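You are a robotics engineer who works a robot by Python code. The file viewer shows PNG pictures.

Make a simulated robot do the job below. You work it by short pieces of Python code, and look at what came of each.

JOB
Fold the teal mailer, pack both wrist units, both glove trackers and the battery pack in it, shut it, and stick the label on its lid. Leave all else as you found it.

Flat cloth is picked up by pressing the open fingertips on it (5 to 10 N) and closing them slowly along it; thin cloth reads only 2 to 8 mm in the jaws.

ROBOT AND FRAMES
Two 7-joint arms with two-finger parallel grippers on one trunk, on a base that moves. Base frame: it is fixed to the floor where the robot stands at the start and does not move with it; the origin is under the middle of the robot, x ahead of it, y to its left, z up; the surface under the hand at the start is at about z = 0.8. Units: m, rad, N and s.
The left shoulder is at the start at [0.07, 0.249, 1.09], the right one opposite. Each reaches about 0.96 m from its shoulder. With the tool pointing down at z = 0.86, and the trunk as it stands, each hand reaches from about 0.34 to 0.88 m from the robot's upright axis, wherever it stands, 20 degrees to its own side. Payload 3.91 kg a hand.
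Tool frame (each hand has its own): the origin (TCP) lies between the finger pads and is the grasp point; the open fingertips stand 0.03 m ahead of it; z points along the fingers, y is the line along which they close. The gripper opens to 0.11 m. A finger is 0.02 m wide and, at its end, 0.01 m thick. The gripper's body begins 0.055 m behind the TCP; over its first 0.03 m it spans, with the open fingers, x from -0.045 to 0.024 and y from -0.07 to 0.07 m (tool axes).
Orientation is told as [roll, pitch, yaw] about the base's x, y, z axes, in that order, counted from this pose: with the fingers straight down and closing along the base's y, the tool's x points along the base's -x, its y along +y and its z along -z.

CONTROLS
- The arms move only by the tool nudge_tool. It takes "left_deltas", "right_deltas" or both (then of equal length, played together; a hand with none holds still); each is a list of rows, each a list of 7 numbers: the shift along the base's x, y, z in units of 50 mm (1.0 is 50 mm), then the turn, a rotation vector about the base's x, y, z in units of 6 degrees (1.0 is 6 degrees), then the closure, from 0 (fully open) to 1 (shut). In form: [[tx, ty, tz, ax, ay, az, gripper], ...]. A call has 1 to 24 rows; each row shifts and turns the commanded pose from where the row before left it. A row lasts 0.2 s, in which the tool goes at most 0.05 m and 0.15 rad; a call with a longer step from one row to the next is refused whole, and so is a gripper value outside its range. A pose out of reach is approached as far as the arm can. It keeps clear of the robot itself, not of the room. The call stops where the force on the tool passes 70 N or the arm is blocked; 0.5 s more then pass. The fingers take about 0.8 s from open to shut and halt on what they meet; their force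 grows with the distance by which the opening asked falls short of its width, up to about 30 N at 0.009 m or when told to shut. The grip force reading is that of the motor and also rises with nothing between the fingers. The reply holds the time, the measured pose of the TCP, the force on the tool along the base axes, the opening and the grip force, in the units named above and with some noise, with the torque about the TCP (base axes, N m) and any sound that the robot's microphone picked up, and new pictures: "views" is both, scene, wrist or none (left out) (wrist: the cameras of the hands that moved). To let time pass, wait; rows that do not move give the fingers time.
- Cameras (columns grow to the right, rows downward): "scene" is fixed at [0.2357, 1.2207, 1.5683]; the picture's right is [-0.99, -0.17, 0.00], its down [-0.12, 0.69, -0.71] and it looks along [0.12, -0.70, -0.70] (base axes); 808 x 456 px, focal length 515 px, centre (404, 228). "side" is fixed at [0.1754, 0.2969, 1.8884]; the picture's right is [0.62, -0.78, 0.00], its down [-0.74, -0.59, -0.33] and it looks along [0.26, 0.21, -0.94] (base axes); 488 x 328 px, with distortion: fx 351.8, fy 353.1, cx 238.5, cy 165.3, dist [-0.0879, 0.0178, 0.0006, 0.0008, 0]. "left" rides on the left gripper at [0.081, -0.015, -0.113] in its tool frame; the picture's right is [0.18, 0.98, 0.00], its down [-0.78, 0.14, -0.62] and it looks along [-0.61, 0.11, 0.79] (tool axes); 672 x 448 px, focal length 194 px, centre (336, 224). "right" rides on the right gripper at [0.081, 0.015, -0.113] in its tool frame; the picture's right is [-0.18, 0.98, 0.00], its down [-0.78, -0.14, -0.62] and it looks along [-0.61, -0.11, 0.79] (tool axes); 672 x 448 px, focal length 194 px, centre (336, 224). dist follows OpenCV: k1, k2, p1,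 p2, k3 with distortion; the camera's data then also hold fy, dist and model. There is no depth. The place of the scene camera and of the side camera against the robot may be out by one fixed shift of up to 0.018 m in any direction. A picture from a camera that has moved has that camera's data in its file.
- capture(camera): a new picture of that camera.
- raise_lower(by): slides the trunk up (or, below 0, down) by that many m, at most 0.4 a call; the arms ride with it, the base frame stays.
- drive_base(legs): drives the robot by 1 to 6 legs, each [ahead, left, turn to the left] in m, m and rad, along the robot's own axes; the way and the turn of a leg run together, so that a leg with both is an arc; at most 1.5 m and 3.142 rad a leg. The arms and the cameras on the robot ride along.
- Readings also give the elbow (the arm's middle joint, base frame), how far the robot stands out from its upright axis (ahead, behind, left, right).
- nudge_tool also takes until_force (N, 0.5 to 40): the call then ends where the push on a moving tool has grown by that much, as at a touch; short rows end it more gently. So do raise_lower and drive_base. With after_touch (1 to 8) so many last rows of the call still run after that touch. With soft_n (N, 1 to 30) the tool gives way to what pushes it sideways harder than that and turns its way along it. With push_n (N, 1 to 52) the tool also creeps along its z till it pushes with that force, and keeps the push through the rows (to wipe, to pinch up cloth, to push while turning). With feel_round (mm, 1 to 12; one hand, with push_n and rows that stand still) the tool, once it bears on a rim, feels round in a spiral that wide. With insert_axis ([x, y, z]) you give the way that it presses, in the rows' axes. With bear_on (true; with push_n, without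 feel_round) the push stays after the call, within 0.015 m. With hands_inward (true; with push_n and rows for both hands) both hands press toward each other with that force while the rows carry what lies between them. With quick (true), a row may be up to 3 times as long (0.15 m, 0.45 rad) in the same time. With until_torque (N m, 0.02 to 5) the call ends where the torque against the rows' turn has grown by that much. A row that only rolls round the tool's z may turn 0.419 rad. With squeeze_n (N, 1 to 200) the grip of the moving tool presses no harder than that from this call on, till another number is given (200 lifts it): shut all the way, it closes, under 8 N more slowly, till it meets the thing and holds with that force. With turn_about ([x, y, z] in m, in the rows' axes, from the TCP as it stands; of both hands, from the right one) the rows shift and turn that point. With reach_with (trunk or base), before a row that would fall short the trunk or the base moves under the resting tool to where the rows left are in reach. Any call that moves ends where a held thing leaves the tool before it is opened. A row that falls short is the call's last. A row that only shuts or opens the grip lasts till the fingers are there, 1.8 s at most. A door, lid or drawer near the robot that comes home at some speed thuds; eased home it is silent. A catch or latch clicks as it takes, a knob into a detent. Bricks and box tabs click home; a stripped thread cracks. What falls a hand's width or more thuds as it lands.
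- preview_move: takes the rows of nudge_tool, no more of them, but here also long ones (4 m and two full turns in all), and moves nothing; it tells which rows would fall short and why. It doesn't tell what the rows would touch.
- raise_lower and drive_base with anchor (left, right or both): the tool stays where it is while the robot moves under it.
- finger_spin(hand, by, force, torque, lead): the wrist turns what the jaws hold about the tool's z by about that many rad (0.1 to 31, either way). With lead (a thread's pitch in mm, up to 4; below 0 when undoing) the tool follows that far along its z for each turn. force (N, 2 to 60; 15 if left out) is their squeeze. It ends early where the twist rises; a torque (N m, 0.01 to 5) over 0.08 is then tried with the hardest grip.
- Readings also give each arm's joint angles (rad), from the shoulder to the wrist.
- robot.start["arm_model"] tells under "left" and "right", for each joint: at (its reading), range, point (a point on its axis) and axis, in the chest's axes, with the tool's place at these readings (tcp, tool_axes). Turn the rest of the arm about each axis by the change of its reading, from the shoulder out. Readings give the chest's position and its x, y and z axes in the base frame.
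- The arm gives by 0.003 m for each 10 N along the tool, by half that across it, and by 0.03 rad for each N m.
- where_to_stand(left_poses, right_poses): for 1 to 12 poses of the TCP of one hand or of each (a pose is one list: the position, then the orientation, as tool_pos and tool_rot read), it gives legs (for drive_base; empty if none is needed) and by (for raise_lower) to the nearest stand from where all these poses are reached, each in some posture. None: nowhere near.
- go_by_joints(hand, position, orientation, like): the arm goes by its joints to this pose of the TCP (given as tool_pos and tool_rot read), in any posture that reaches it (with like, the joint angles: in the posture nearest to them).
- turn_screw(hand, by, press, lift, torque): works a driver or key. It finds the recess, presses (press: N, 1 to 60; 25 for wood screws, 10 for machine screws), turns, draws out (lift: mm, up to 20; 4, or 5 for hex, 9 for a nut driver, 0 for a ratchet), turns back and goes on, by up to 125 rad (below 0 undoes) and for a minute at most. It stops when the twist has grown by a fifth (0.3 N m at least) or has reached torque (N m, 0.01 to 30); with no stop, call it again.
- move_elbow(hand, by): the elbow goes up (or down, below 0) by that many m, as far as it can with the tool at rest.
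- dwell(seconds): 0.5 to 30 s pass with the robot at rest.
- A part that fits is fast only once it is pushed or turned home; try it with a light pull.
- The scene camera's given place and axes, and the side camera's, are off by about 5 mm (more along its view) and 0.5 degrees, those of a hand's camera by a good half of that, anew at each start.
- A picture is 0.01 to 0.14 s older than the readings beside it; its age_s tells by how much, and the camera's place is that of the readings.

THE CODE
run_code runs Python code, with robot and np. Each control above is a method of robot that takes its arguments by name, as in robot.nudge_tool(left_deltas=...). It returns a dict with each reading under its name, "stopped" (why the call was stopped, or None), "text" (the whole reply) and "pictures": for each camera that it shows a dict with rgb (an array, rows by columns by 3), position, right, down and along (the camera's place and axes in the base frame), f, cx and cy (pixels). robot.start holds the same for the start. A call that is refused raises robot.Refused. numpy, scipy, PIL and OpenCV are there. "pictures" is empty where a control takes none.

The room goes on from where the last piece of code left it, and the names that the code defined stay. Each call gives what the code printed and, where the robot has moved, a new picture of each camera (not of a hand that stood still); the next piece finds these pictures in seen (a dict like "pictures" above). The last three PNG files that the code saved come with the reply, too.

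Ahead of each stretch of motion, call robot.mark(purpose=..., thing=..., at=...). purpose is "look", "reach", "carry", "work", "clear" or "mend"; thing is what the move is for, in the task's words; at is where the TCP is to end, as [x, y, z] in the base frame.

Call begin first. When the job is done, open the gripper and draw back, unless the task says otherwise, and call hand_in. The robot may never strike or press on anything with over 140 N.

Request:
begin()

```text
The code runs in /workdir/runs/start0.
time: 0.0
left_tool_pos: [0.3914, 0.425, 0.984]
left_tool_rot: [0.0, 0.001, 0.001]
left_ft_force: [0.0, 0.0, -0.3]
left_wrist_torque: [0.0, 0.02, 0.01]
left_gripper_width: 0.1099
left_gripper_force: 0.0
left_joint angles: [0.555, 1.401, -0.194, 2.25, 1.686, -1.946, 0.763]
left_elbow: [0.1218, 0.6417, 1.0413]
right_tool_pos: [0.4914, 0.0996, 1.0465]
right_tool_rot: [-0.001, 0.002, 0.0]
right_ft_force: [-0.2, 0.3, 0.4]
right_wrist_torque: [0.01, -0.02, 0.01]
right_gripper_width: 0.1099
right_gripper_force: 0.0
right_joint angles: [1.665, 0.072, -1.286, 1.623, -1.461, 1.852, -1.562]
right_elbow: [0.4673, -0.261, 1.134]
trunk travel left (down, up): [-0.525, 0.415]
robot x, y, heading: [-0.0017, 0.0008, 0.002]
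stands out: [0.547, 0.29, 0.728, 0.319]
chest position: [0.0041, 0.0043, 1.0901]
chest axes: [[1.0, 0.0002, -0.0055], [-0.0002, 1.0, -0.0041], [0.0055, 0.0041, 1.0]]
at 0 s; pictures: scene, right, left, side
```

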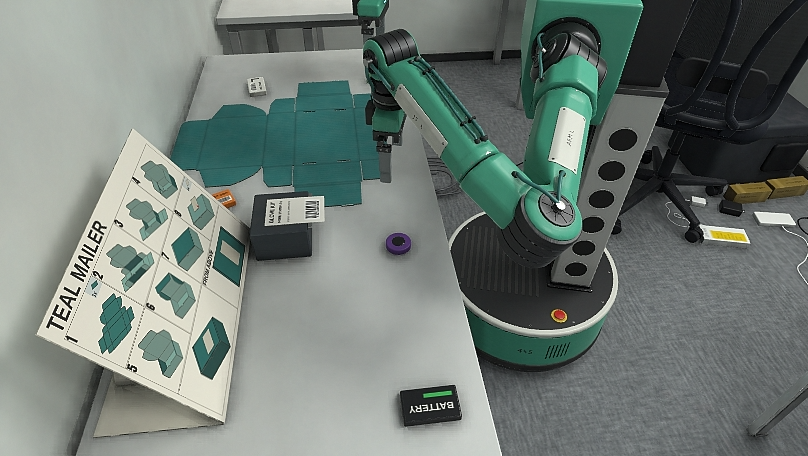

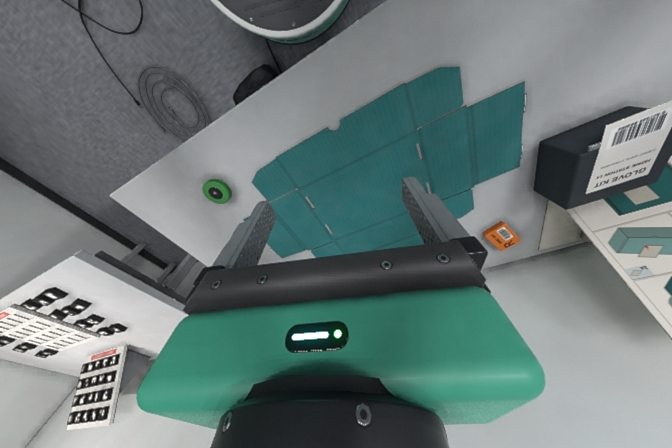

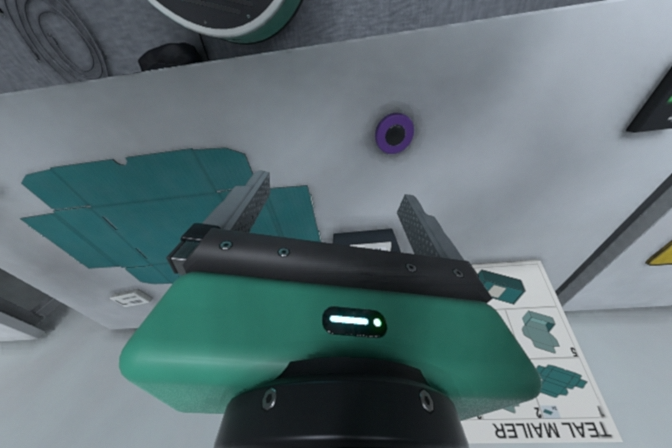

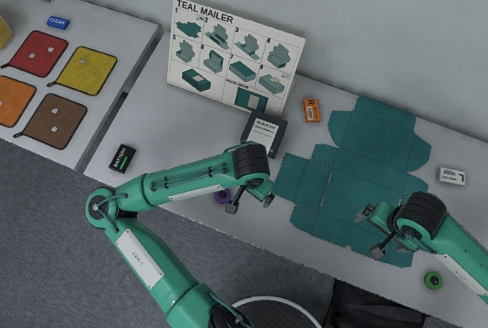

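```python
from PIL import Image
import cv2, json, os
S=robot.start
print(S.keys())
P=S['pictures']
for k,v in P.items():
    print(k,{kk:(vv if kk!='rgb' else vv.shape) for kk,vv in v.items()})
def crop(img,box,sc,name):
    im=Image.fromarray(img).crop(box); im=im.resize((int(im.width*sc),int(im.height*sc)),Image.LANCZOS); im.save(name)
crop(P['scene']['rgb'],(20,110,280,440),4,'a.png')
crop(P['side']['rgb'],(150,0,330,170),6,'b.png')
crop(P['scene']['rgb'],(150,60,430,280),5,'c.png')
print(S['arm_model'])
print(os.getcwd(), os.listdir('.'))
```

```text
dict_keys(['stopped', 'text', 'time', 'left_tool_pos', 'left_tool_rot', 'left_ft_force', 'left_wrist_torque', 'left_gripper_width', 'left_gripper_force', 'left_joint angles', 'left_elbow', 'right_tool_pos', 'right_tool_rot', 'right_ft_force', 'right_wrist_torque', 'right_gripper_width', 'right_gripper_force', 'right_joint angles', 'right_elbow', 'trunk travel left (down, up)', 'robot x, y, heading', 'stands out', 'chest position', 'chest axes', 'pictures', 'arm_model'])
scene {'position': array([0.2357, 1.2207, 1.5683]), 'right': array([-0.986, -0.167,  0.   ]), 'down': array([-0.117 ,  0.6909, -0.7134]), 'along': array([ 0.1191, -0.7034, -0.7007]), 'f': 515.1, 'cx': 404.0, 'cy': 228.0, 'age_s': 0.036, 'rgb': (456, 808, 3)}
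right {'position': array([0.41  , 0.1135, 1.1598]), 'right': array([ 1.781e-01,  9.840e-01, -7.000e-04]), 'down': array([ 0.7763, -0.14  ,  0.6146]), 'along': array([ 0.6048, -0.11  , -0.7887]), 'f': 194.4, 'cx': 336.0, 'cy': 224.0, 'age_s': 0.033, 'rgb': (448, 672, 3)}
left {'position': array([0.3105, 0.4086, 1.0976]), 'right': array([-0.1793,  0.9838, -0.002 ]), 'down': array([0.7768, 0.1428, 0.6133]), 'along': array([ 0.6037,  0.1084, -0.7898]), 'f': 194.4, 'cx': 336.0, 'cy': 224.0, 'age_s': 0.026, 'rgb': (448, 672, 3)}
side {'position': array([0.1754, 0.2969, 1.8884]), 'right': array([ 0.6232, -0.782 ,  0.    ]), 'down': array([-0.7374, -0.5877, -0.3329]), 'along': array([ 0.2603,  0.2075, -0.943 ]), 'f': 351.8, 'cx': 238.5, 'cy': 165.3, 'fy': 353.1, 'dist': array([-0.0879,  0.0178,  0.0006,  0.0008,  0.    ]), 'model': 'radial', 'age_s': 0.054, 'rgb': (328, 488, 3)}
{'left': {'at': [0.55501, 1.40202, -0.19356, 2.24886, 1.68599, -1.94569, 0.76236], 'range': [[-1.15192, 2.96706], [-0.40143, 2.56563], [-2.56563, 2.56563], [0.03491, 2.51327], [-2.86234, 2.86234], [-2.00713, 2.00713], [-3.00197, 3.00197]], 'point': [[0.064, 0.1699, 0.001], [0.064, 0.2455, 0.0013], [0.0747, 0.3639, -0.0153], [0.1183, 0.6394, -0.0468], [0.2107, 0.578, -0.0009], [0.3792, 0.4157, 0.0917], [0.3798, 0.4161, 0.0367]], 'axis': [[0.0, -1.0, -0.0041], [0.847, -0.0022, 0.5316], [-0.0893, -0.9864, 0.1383], [0.3514, -0.1611, -0.9223], [-0.6698, 0.6451, -0.3678], [-0.6902, -0.7235, -0.012], [-0.0095, -0.0075, 0.9999]], 'slides': [False, False, False, False, False, False, False], 'tcp': [0.381, 0.4171, -0.0983], 'tool_axes': [[-1.0, -0.0005, -0.0095], [-0.0006, 1.0, 0.0075], [0.0095, 0.0075, -0.9999]]}, 'right': {'at': [1.66557, 0.07173, -1.28631, 1.62246, -1.46154, 1.85197, -1.56242], 'range': [[-1.15192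, 2.96706], [-0.40143, 2.56563], [-2.56563, 2.56563], [0.03491, 2.51327], [-2.86234, 2.86234], [-2.00713, 2.00713], [-3.00197, 3.00197]], 'point': [[0.064, -0.1789, -0.0004], [0.064, -0.2545, -0.0007], [0.1831, -0.2631, 0.0112], [0.4618, -0.2642, 0.0449], [0.4803, -0.1511, 0.0809], [0.4775, 0.0901, 0.1525], [0.4781, 0.0905, 0.0975]], 'axis': [[0.0, -1.0, -0.0041], [0.1002, 0.0041, -0.995], [0.9924, -0.072, 0.0996], [-0.1161, -0.2838, 0.9518], [-0.011, 0.9586, 0.2845], [-0.9999, -0.0085, -0.0101], [0.01, 0.0074, -0.9999]], 'slides': [False, False, False, False, False, False, False], 'tcp': [0.4795, 0.0915, -0.0375], 'tool_axes': [[-0.9999, -0.0001, -0.01], [-0.0001, 1.0, 0.0073], [0.01, 0.0074, -0.9999]]}}
/workdir/runs/start0 ['now.json', '.link', '.new', 'a.png', '.mark', 'c.png', '.shown', 'printed.txt', 'pics', 'b.png']
at 0 s; pictures: a.png, b.png, c.png
```

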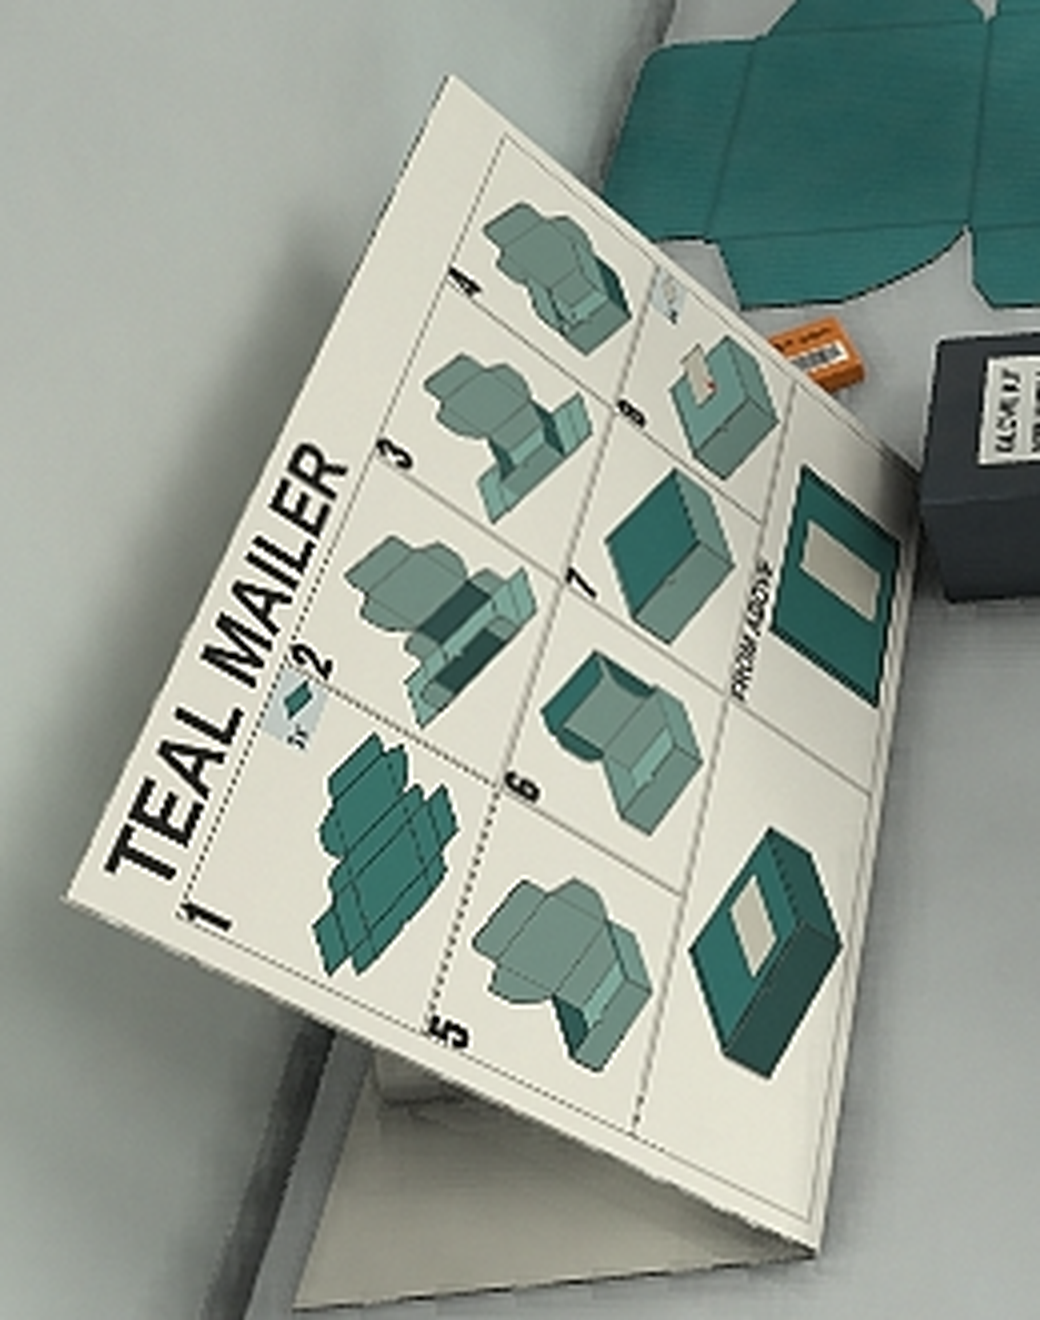

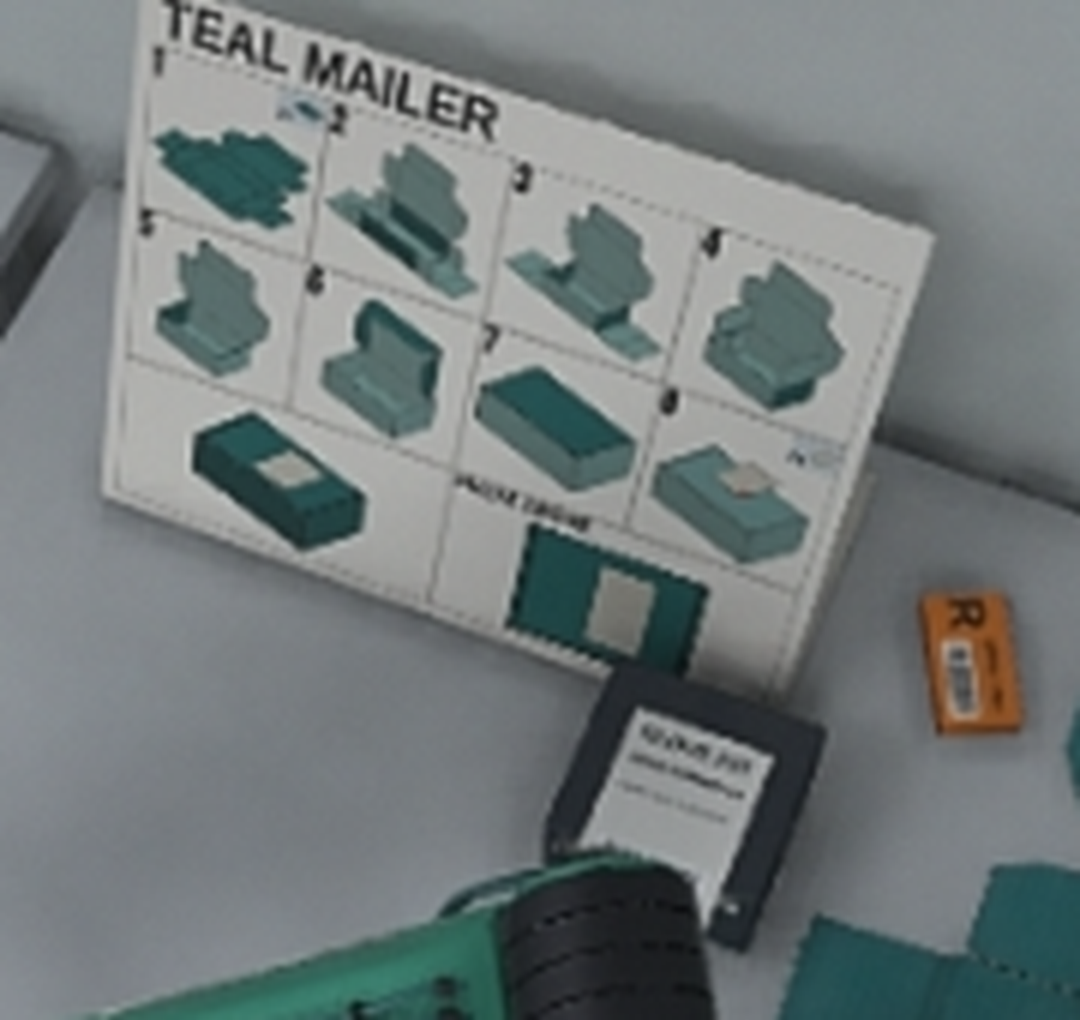

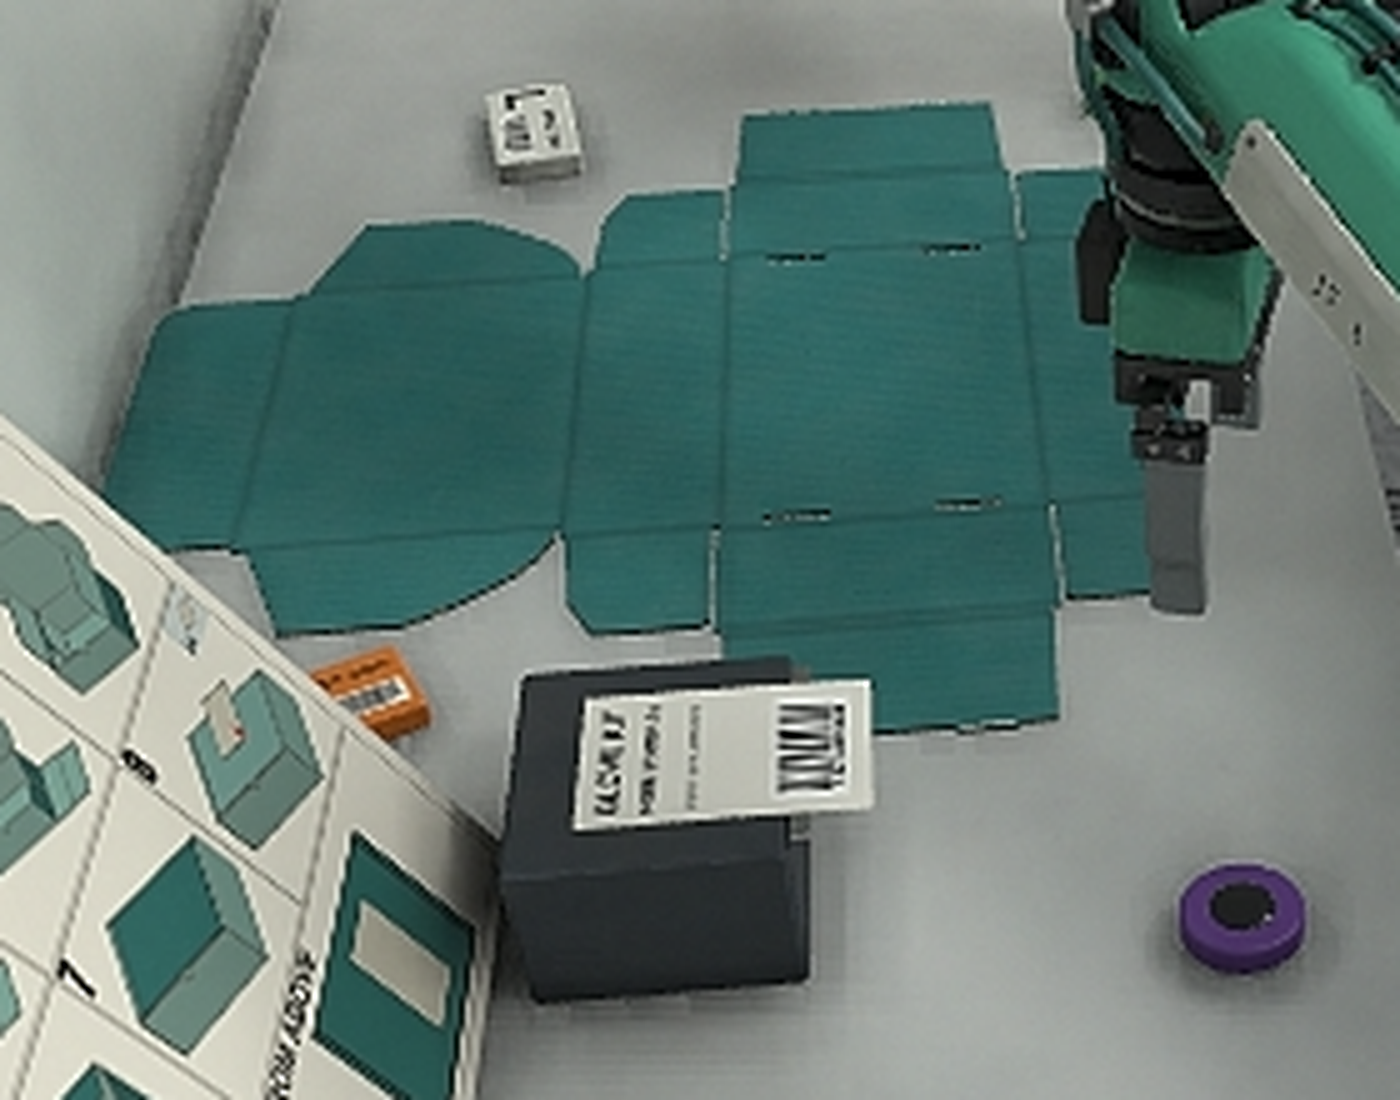

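```python
def proj(c,X):
    X=np.atleast_2d(np.asarray(X,float))-c['position']
    x=X@c['right']; y=X@c['down']; z=X@c['along']
    x=x/z; y=y/z
    if 'dist' in c:
        k1,k2,p1,p2,k3=c['dist']; r2=x*x+y*y
        d=1+k1*r2+k2*r2**2+k3*r2**3
        x,y=x*d+2*p1*x*y+p2*(r2+2*x*x), y*d+p1*(r2+2*y*y)+2*p2*x*y
    return np.stack([c['cx']+c['f']*x, c['cy']+c.get('fy',c['f'])*y],-1)
def ray(c,u,v):
    x=(u-c['cx'])/c['f']; y=(v-c['cy'])/c.get('fy',c['f'])
    if 'dist' in c:
        p=cv2.undistortPoints(np.array([[[x,y]]],float),np.eye(3),np.array(c['dist']))[0,0]; x,y=p
    d=c['along']+x*c['right']+y*c['down']; return d/np.linalg.norm(d)
def onz(c,u,v,z):
    d=ray(c,u,v); return c['position']+d*(z-c['position'][2])/d[2]
def tri(obs):
    A=np.zeros((3,3)); b=np.zeros(3)
    for c,u,v in obs:
        d=ray(c,u,v); M=np.eye(3)-np.outer(d,d); A+=M; b+=M@c['position']
    X=np.linalg.solve(A,b)
    return X,[np.round(proj(c,X)[0]-[u,v],1) for c,u,v in obs]
def avg(cam,n=8):
    cs=[robot.capture(camera=cam)['pictures'][cam] for i in range(n)]
    c=dict(cs[-1]); c['rgb']=np.mean([x['rgb'].astype(float) for x in cs],0).round().astype(np.uint8); return c
def ortho(c,z,x0,x1,y0,y1,res=0.001,grid=0.05,name=None):
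    # picture: up = +x, left = +y
    xs=np.arange(x1,x0,-res); ys=np.arange(y1,y0,-res)
    XX,YY=np.meshgrid(xs,ys,indexing='ij')
    X=np.stack([XX.ravel(),YY.ravel(),np.full(XX.size,z)],-1)
    uv=proj(c,X).astype(np.float32)-0.5
    bad=((X-c['position'])@c['along']<0.01)
    uv[bad]=-10
    im=cv2.remap(c['rgb'],uv[:,0].reshape(XX.shape),uv[:,1].reshape(XX.shape),cv2.INTER_CUBIC)
    if grid:
        for x in np.arange(np.ceil(x0/grid)*grid,x1,grid):
            r=int(round((x1-x)/res)); cv2.line(im,(0,r),(14,r),(255,0,0),1); cv2.putText(im,'%.2f'%x,(16,r+4),0,0.4,(255,0,0),1)
            for y in np.arange(np.ceil(y0/grid)*grid,y1,grid):
                cv2.drawMarker(im,(int(round((y1-y)/res)),r),(255,0,0),cv2.MARKER_CROSS,5,1)
        for y in np.arange(np.ceil(y0/grid)*grid,y1,grid):
            q=int(round((y1-y)/res)); cv2.putText(im,'%.2f'%y,(q-15,12),0,0.4,(255,0,0),1)
    if name: Image.fromarray(im).save(name)
    return im
A={k:avg(k,10) for k in ['scene','side','left','right']}
ortho(A['scene'],0.8,0.25,1.15,-0.35,1.0,0.001,name='a.png')
ortho(A['side'],0.8,0.25,1.15,-0.35,1.0,0.001,name='b.png')
src=np.float32([[36,334.5],[133,128.5],[251,231],[224,423]])
dst=np.float32([[0,0],[1400,0],[1400,1050],[0,1050]])
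H=cv2.getPerspectiveTransform(src,dst)
Image.fromarray(cv2.warpPerspective(A['scene']['rgb'],H,(1400,1050),flags=cv2.INTER_LANCZOS4)).save('c.png')
```

```text
at 0 s; pictures: a.png, b.png, c.png
```

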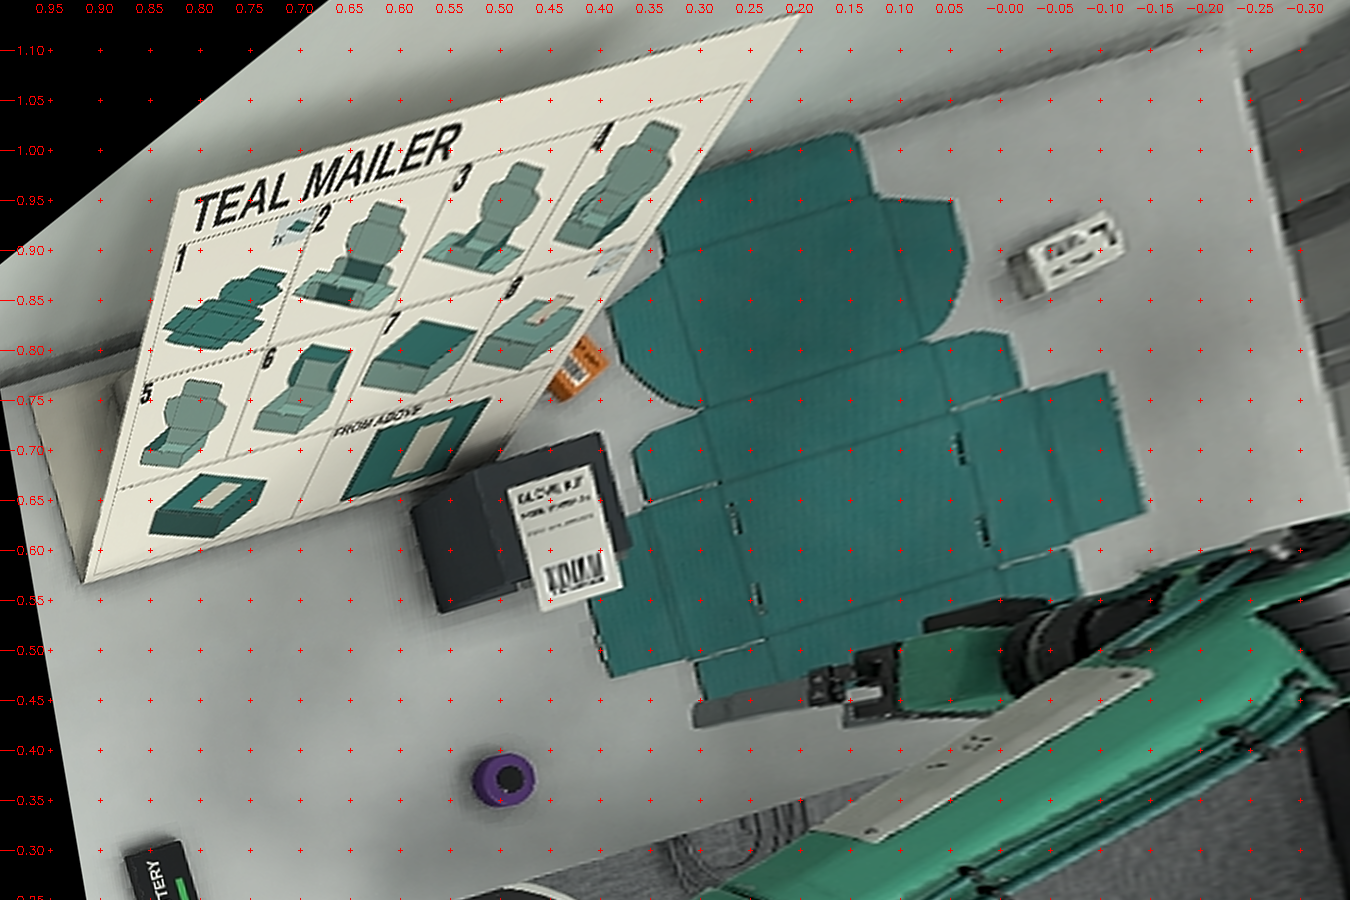

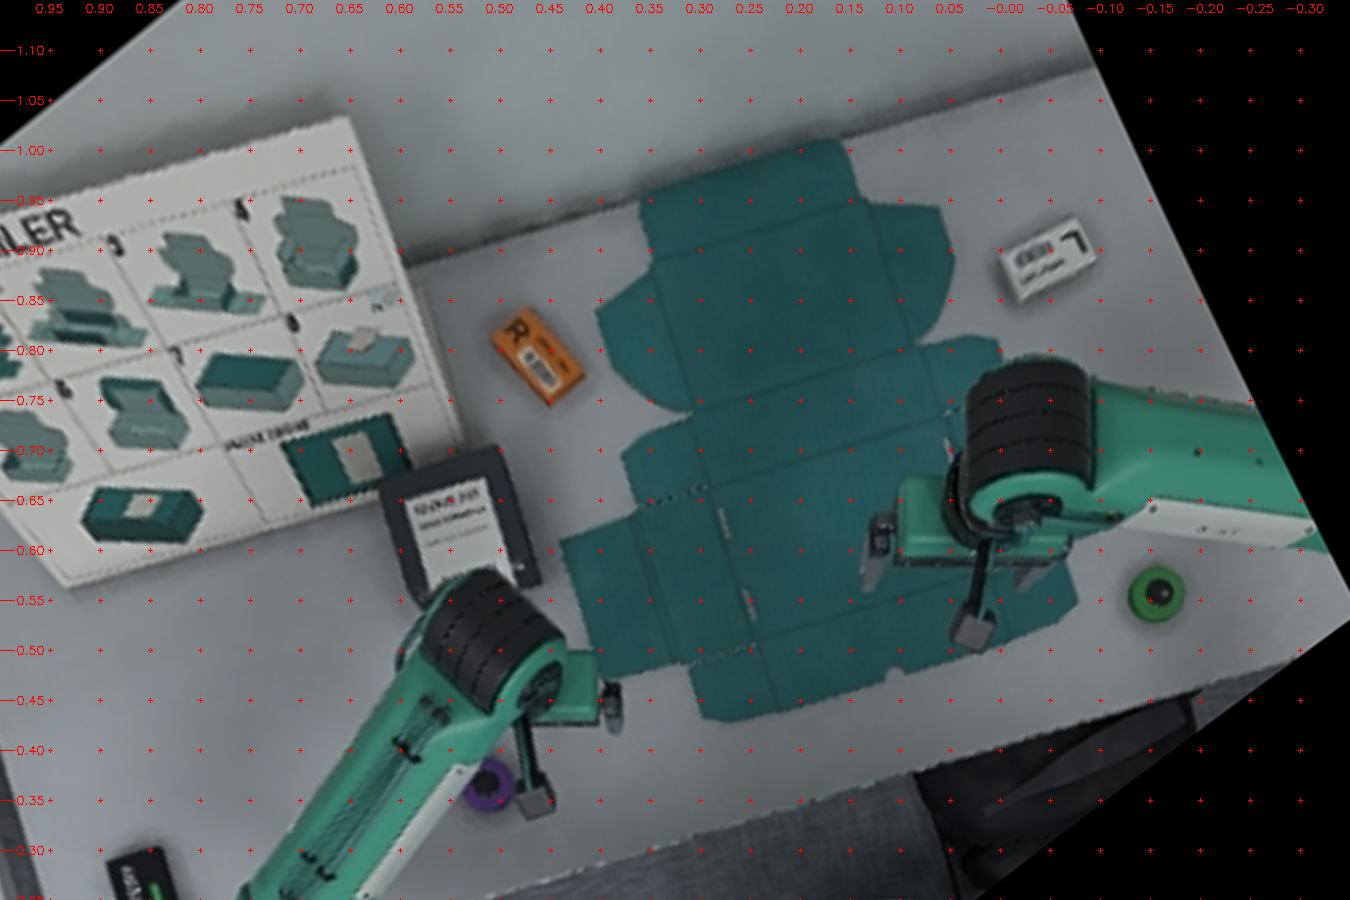

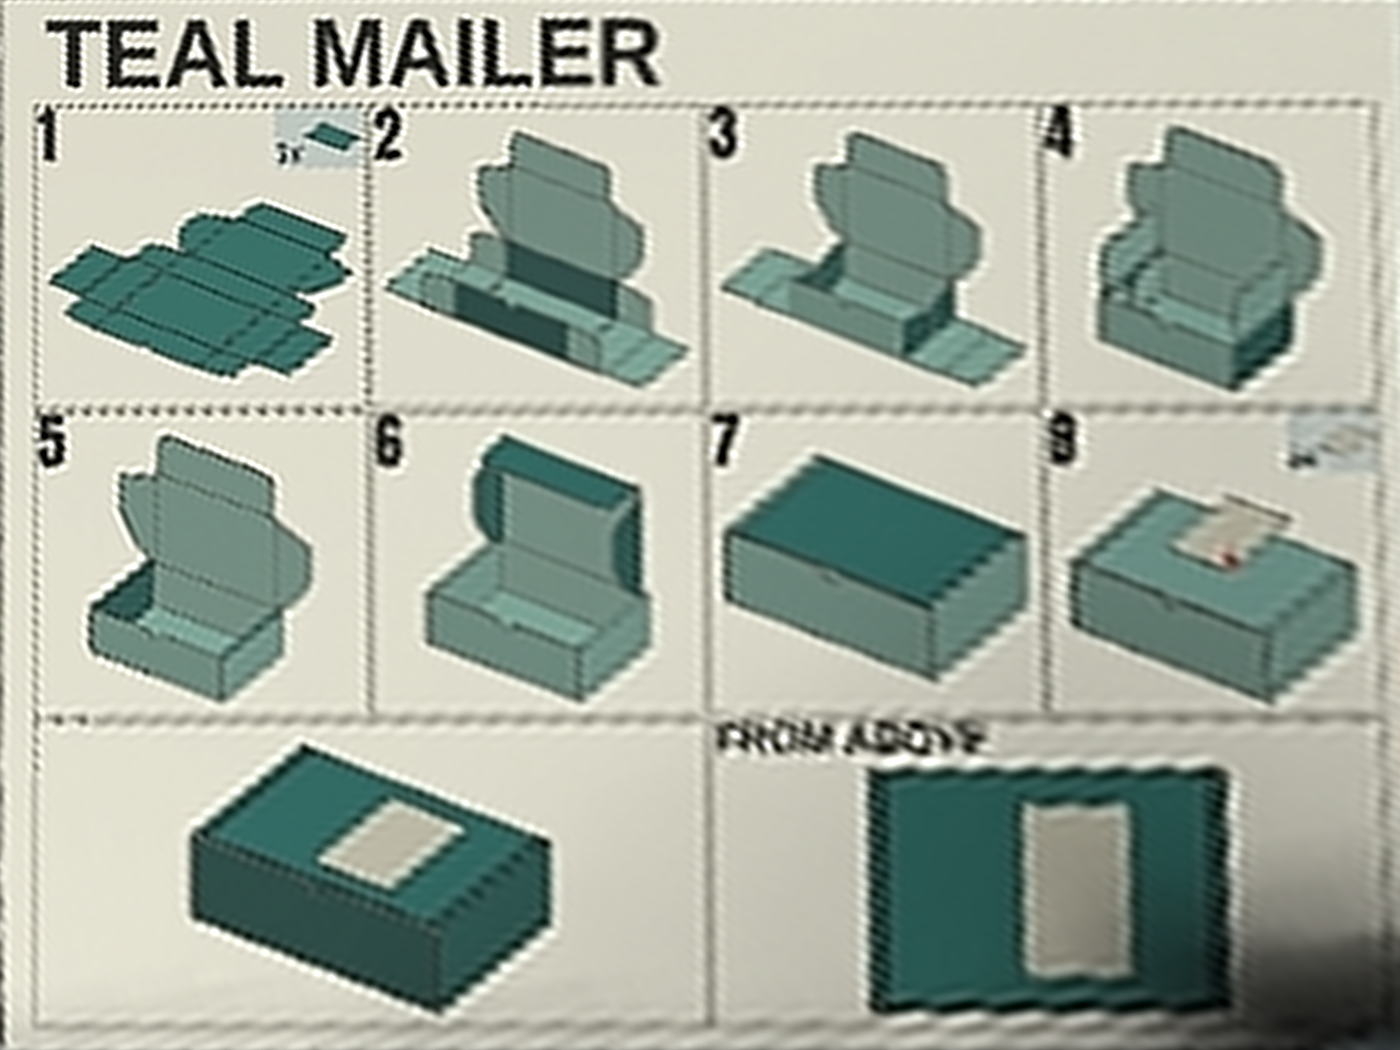

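```python
ortho(A['right'],0.8,0.35,0.9,-0.25,0.55,0.0006,name='a.png')
ortho(A['left'],0.8,0.25,0.9,-0.25,0.95,0.0008,name='b.png')
crop(A['right']['rgb'],(440,30,672,330),5,'c.png')
```

```text
at 0 s; pictures: a.png, b.png, c.png
```

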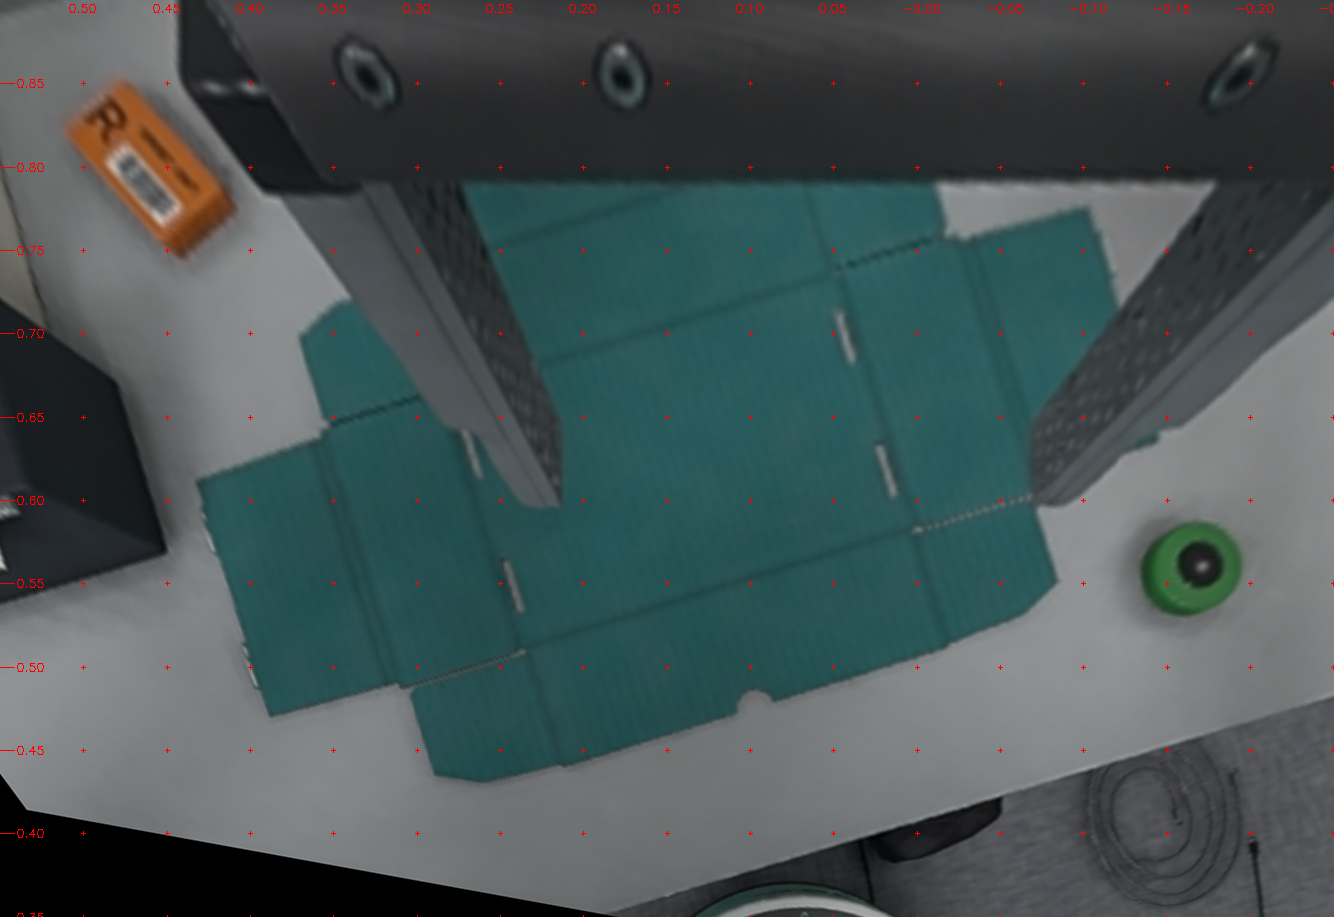

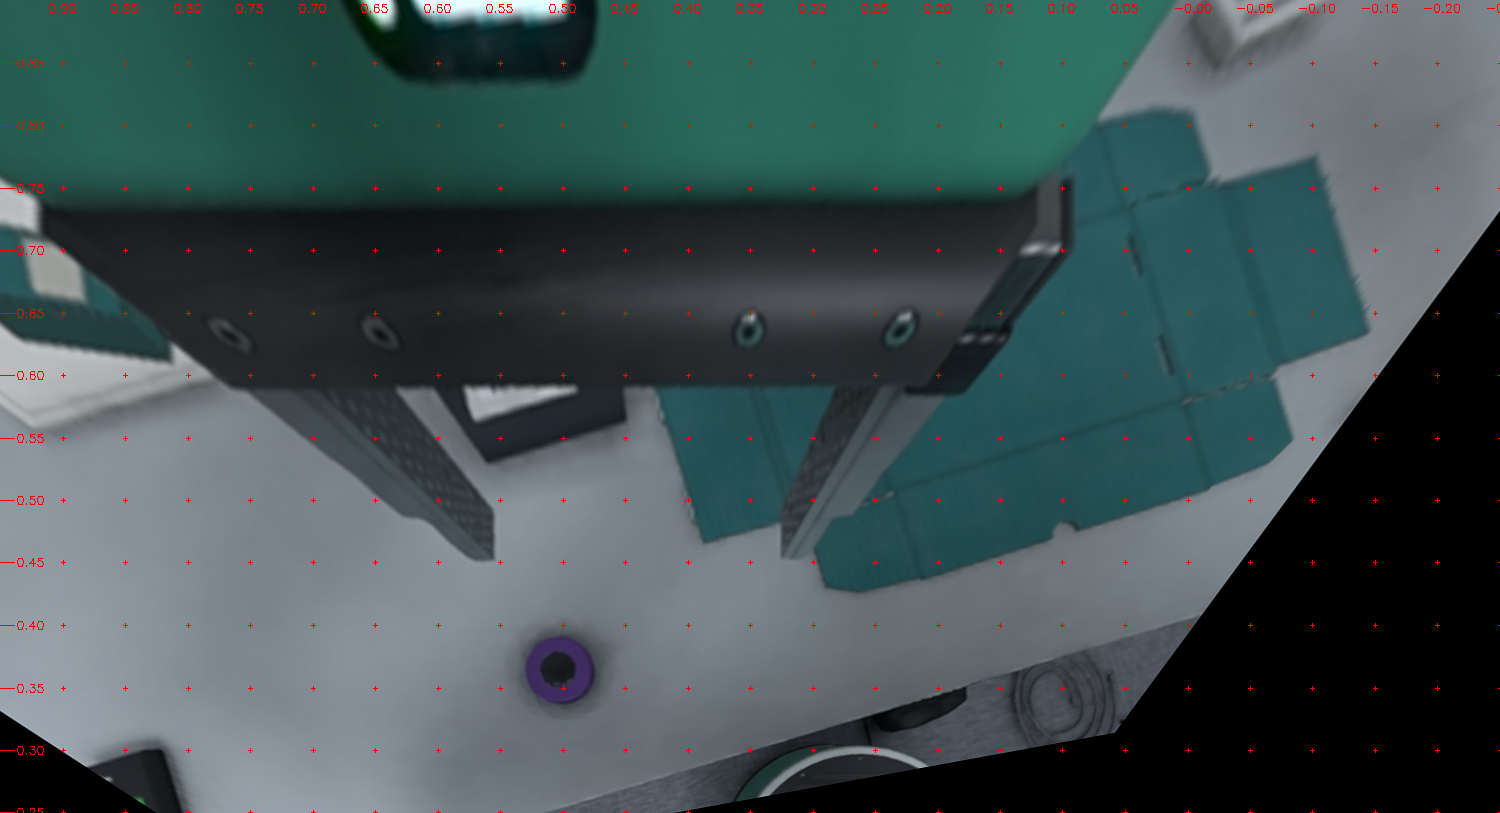

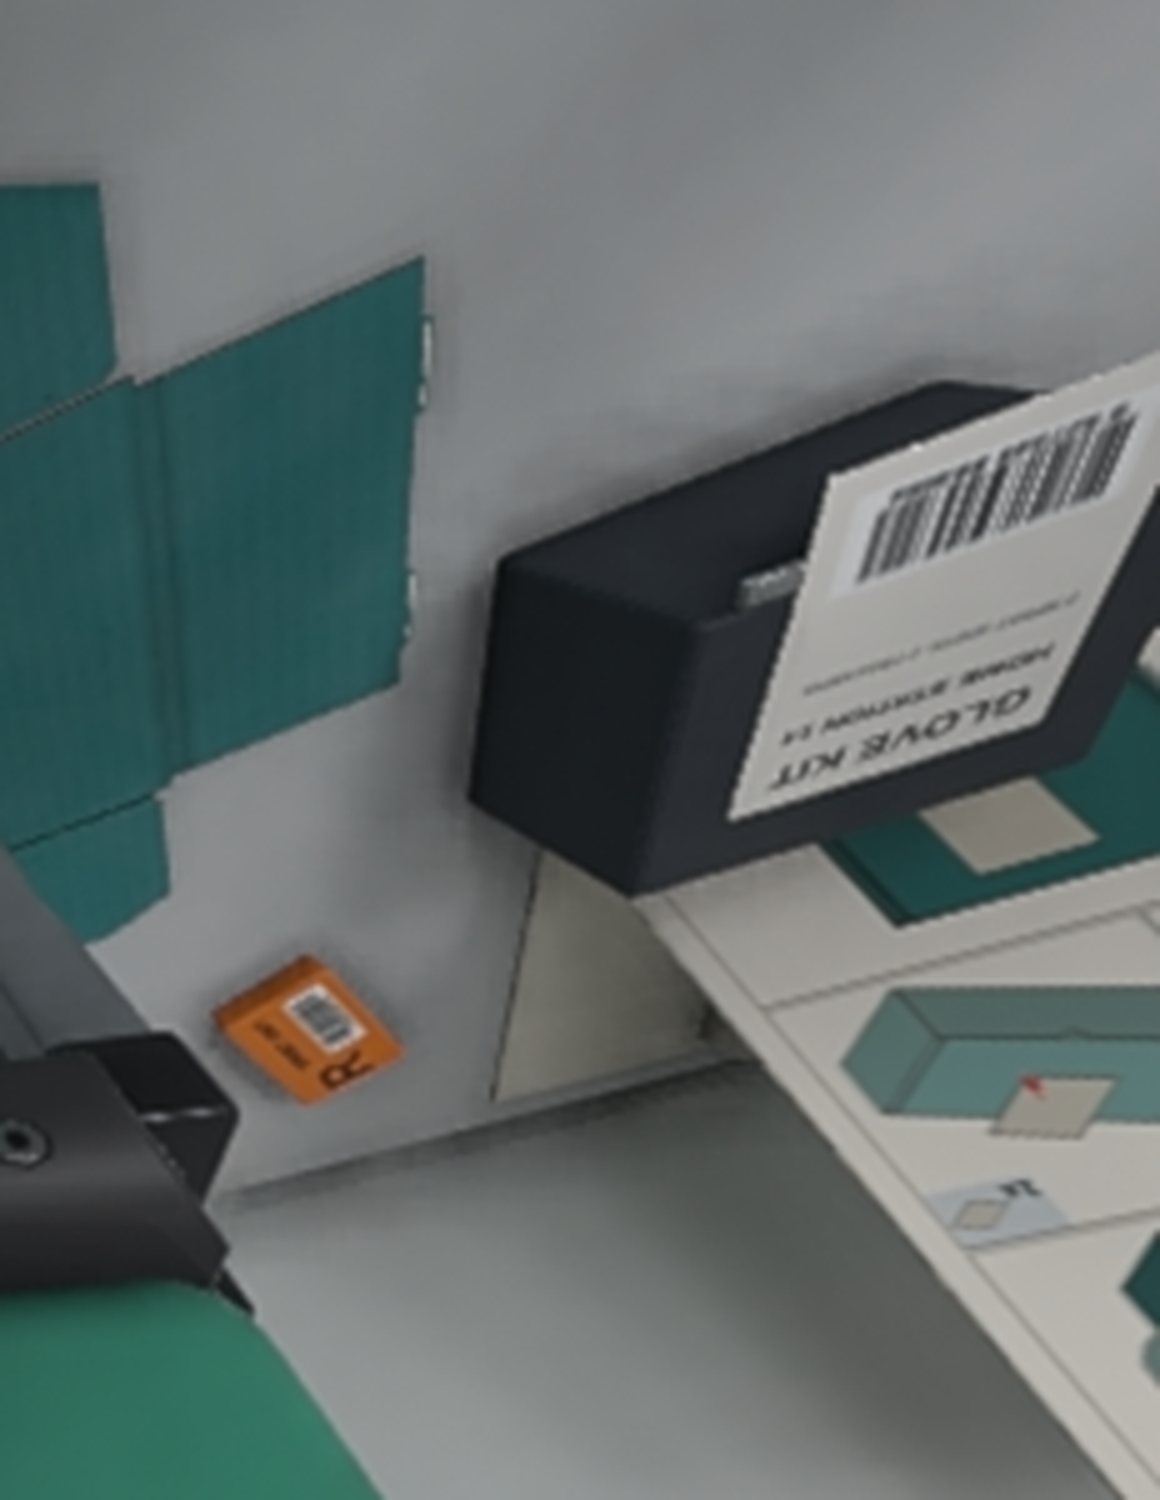

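```python
crop(A['right']['rgb'],(235,55,545,275),5,'a.png')
crop(A['left']['rgb'],(10,130,450,290),4,'b.png')
crop(A['scene']['rgb'],(165,70,405,220),7,'c.png')
```

```text
at 0 s; pictures: a.png, b.png, c.png
```

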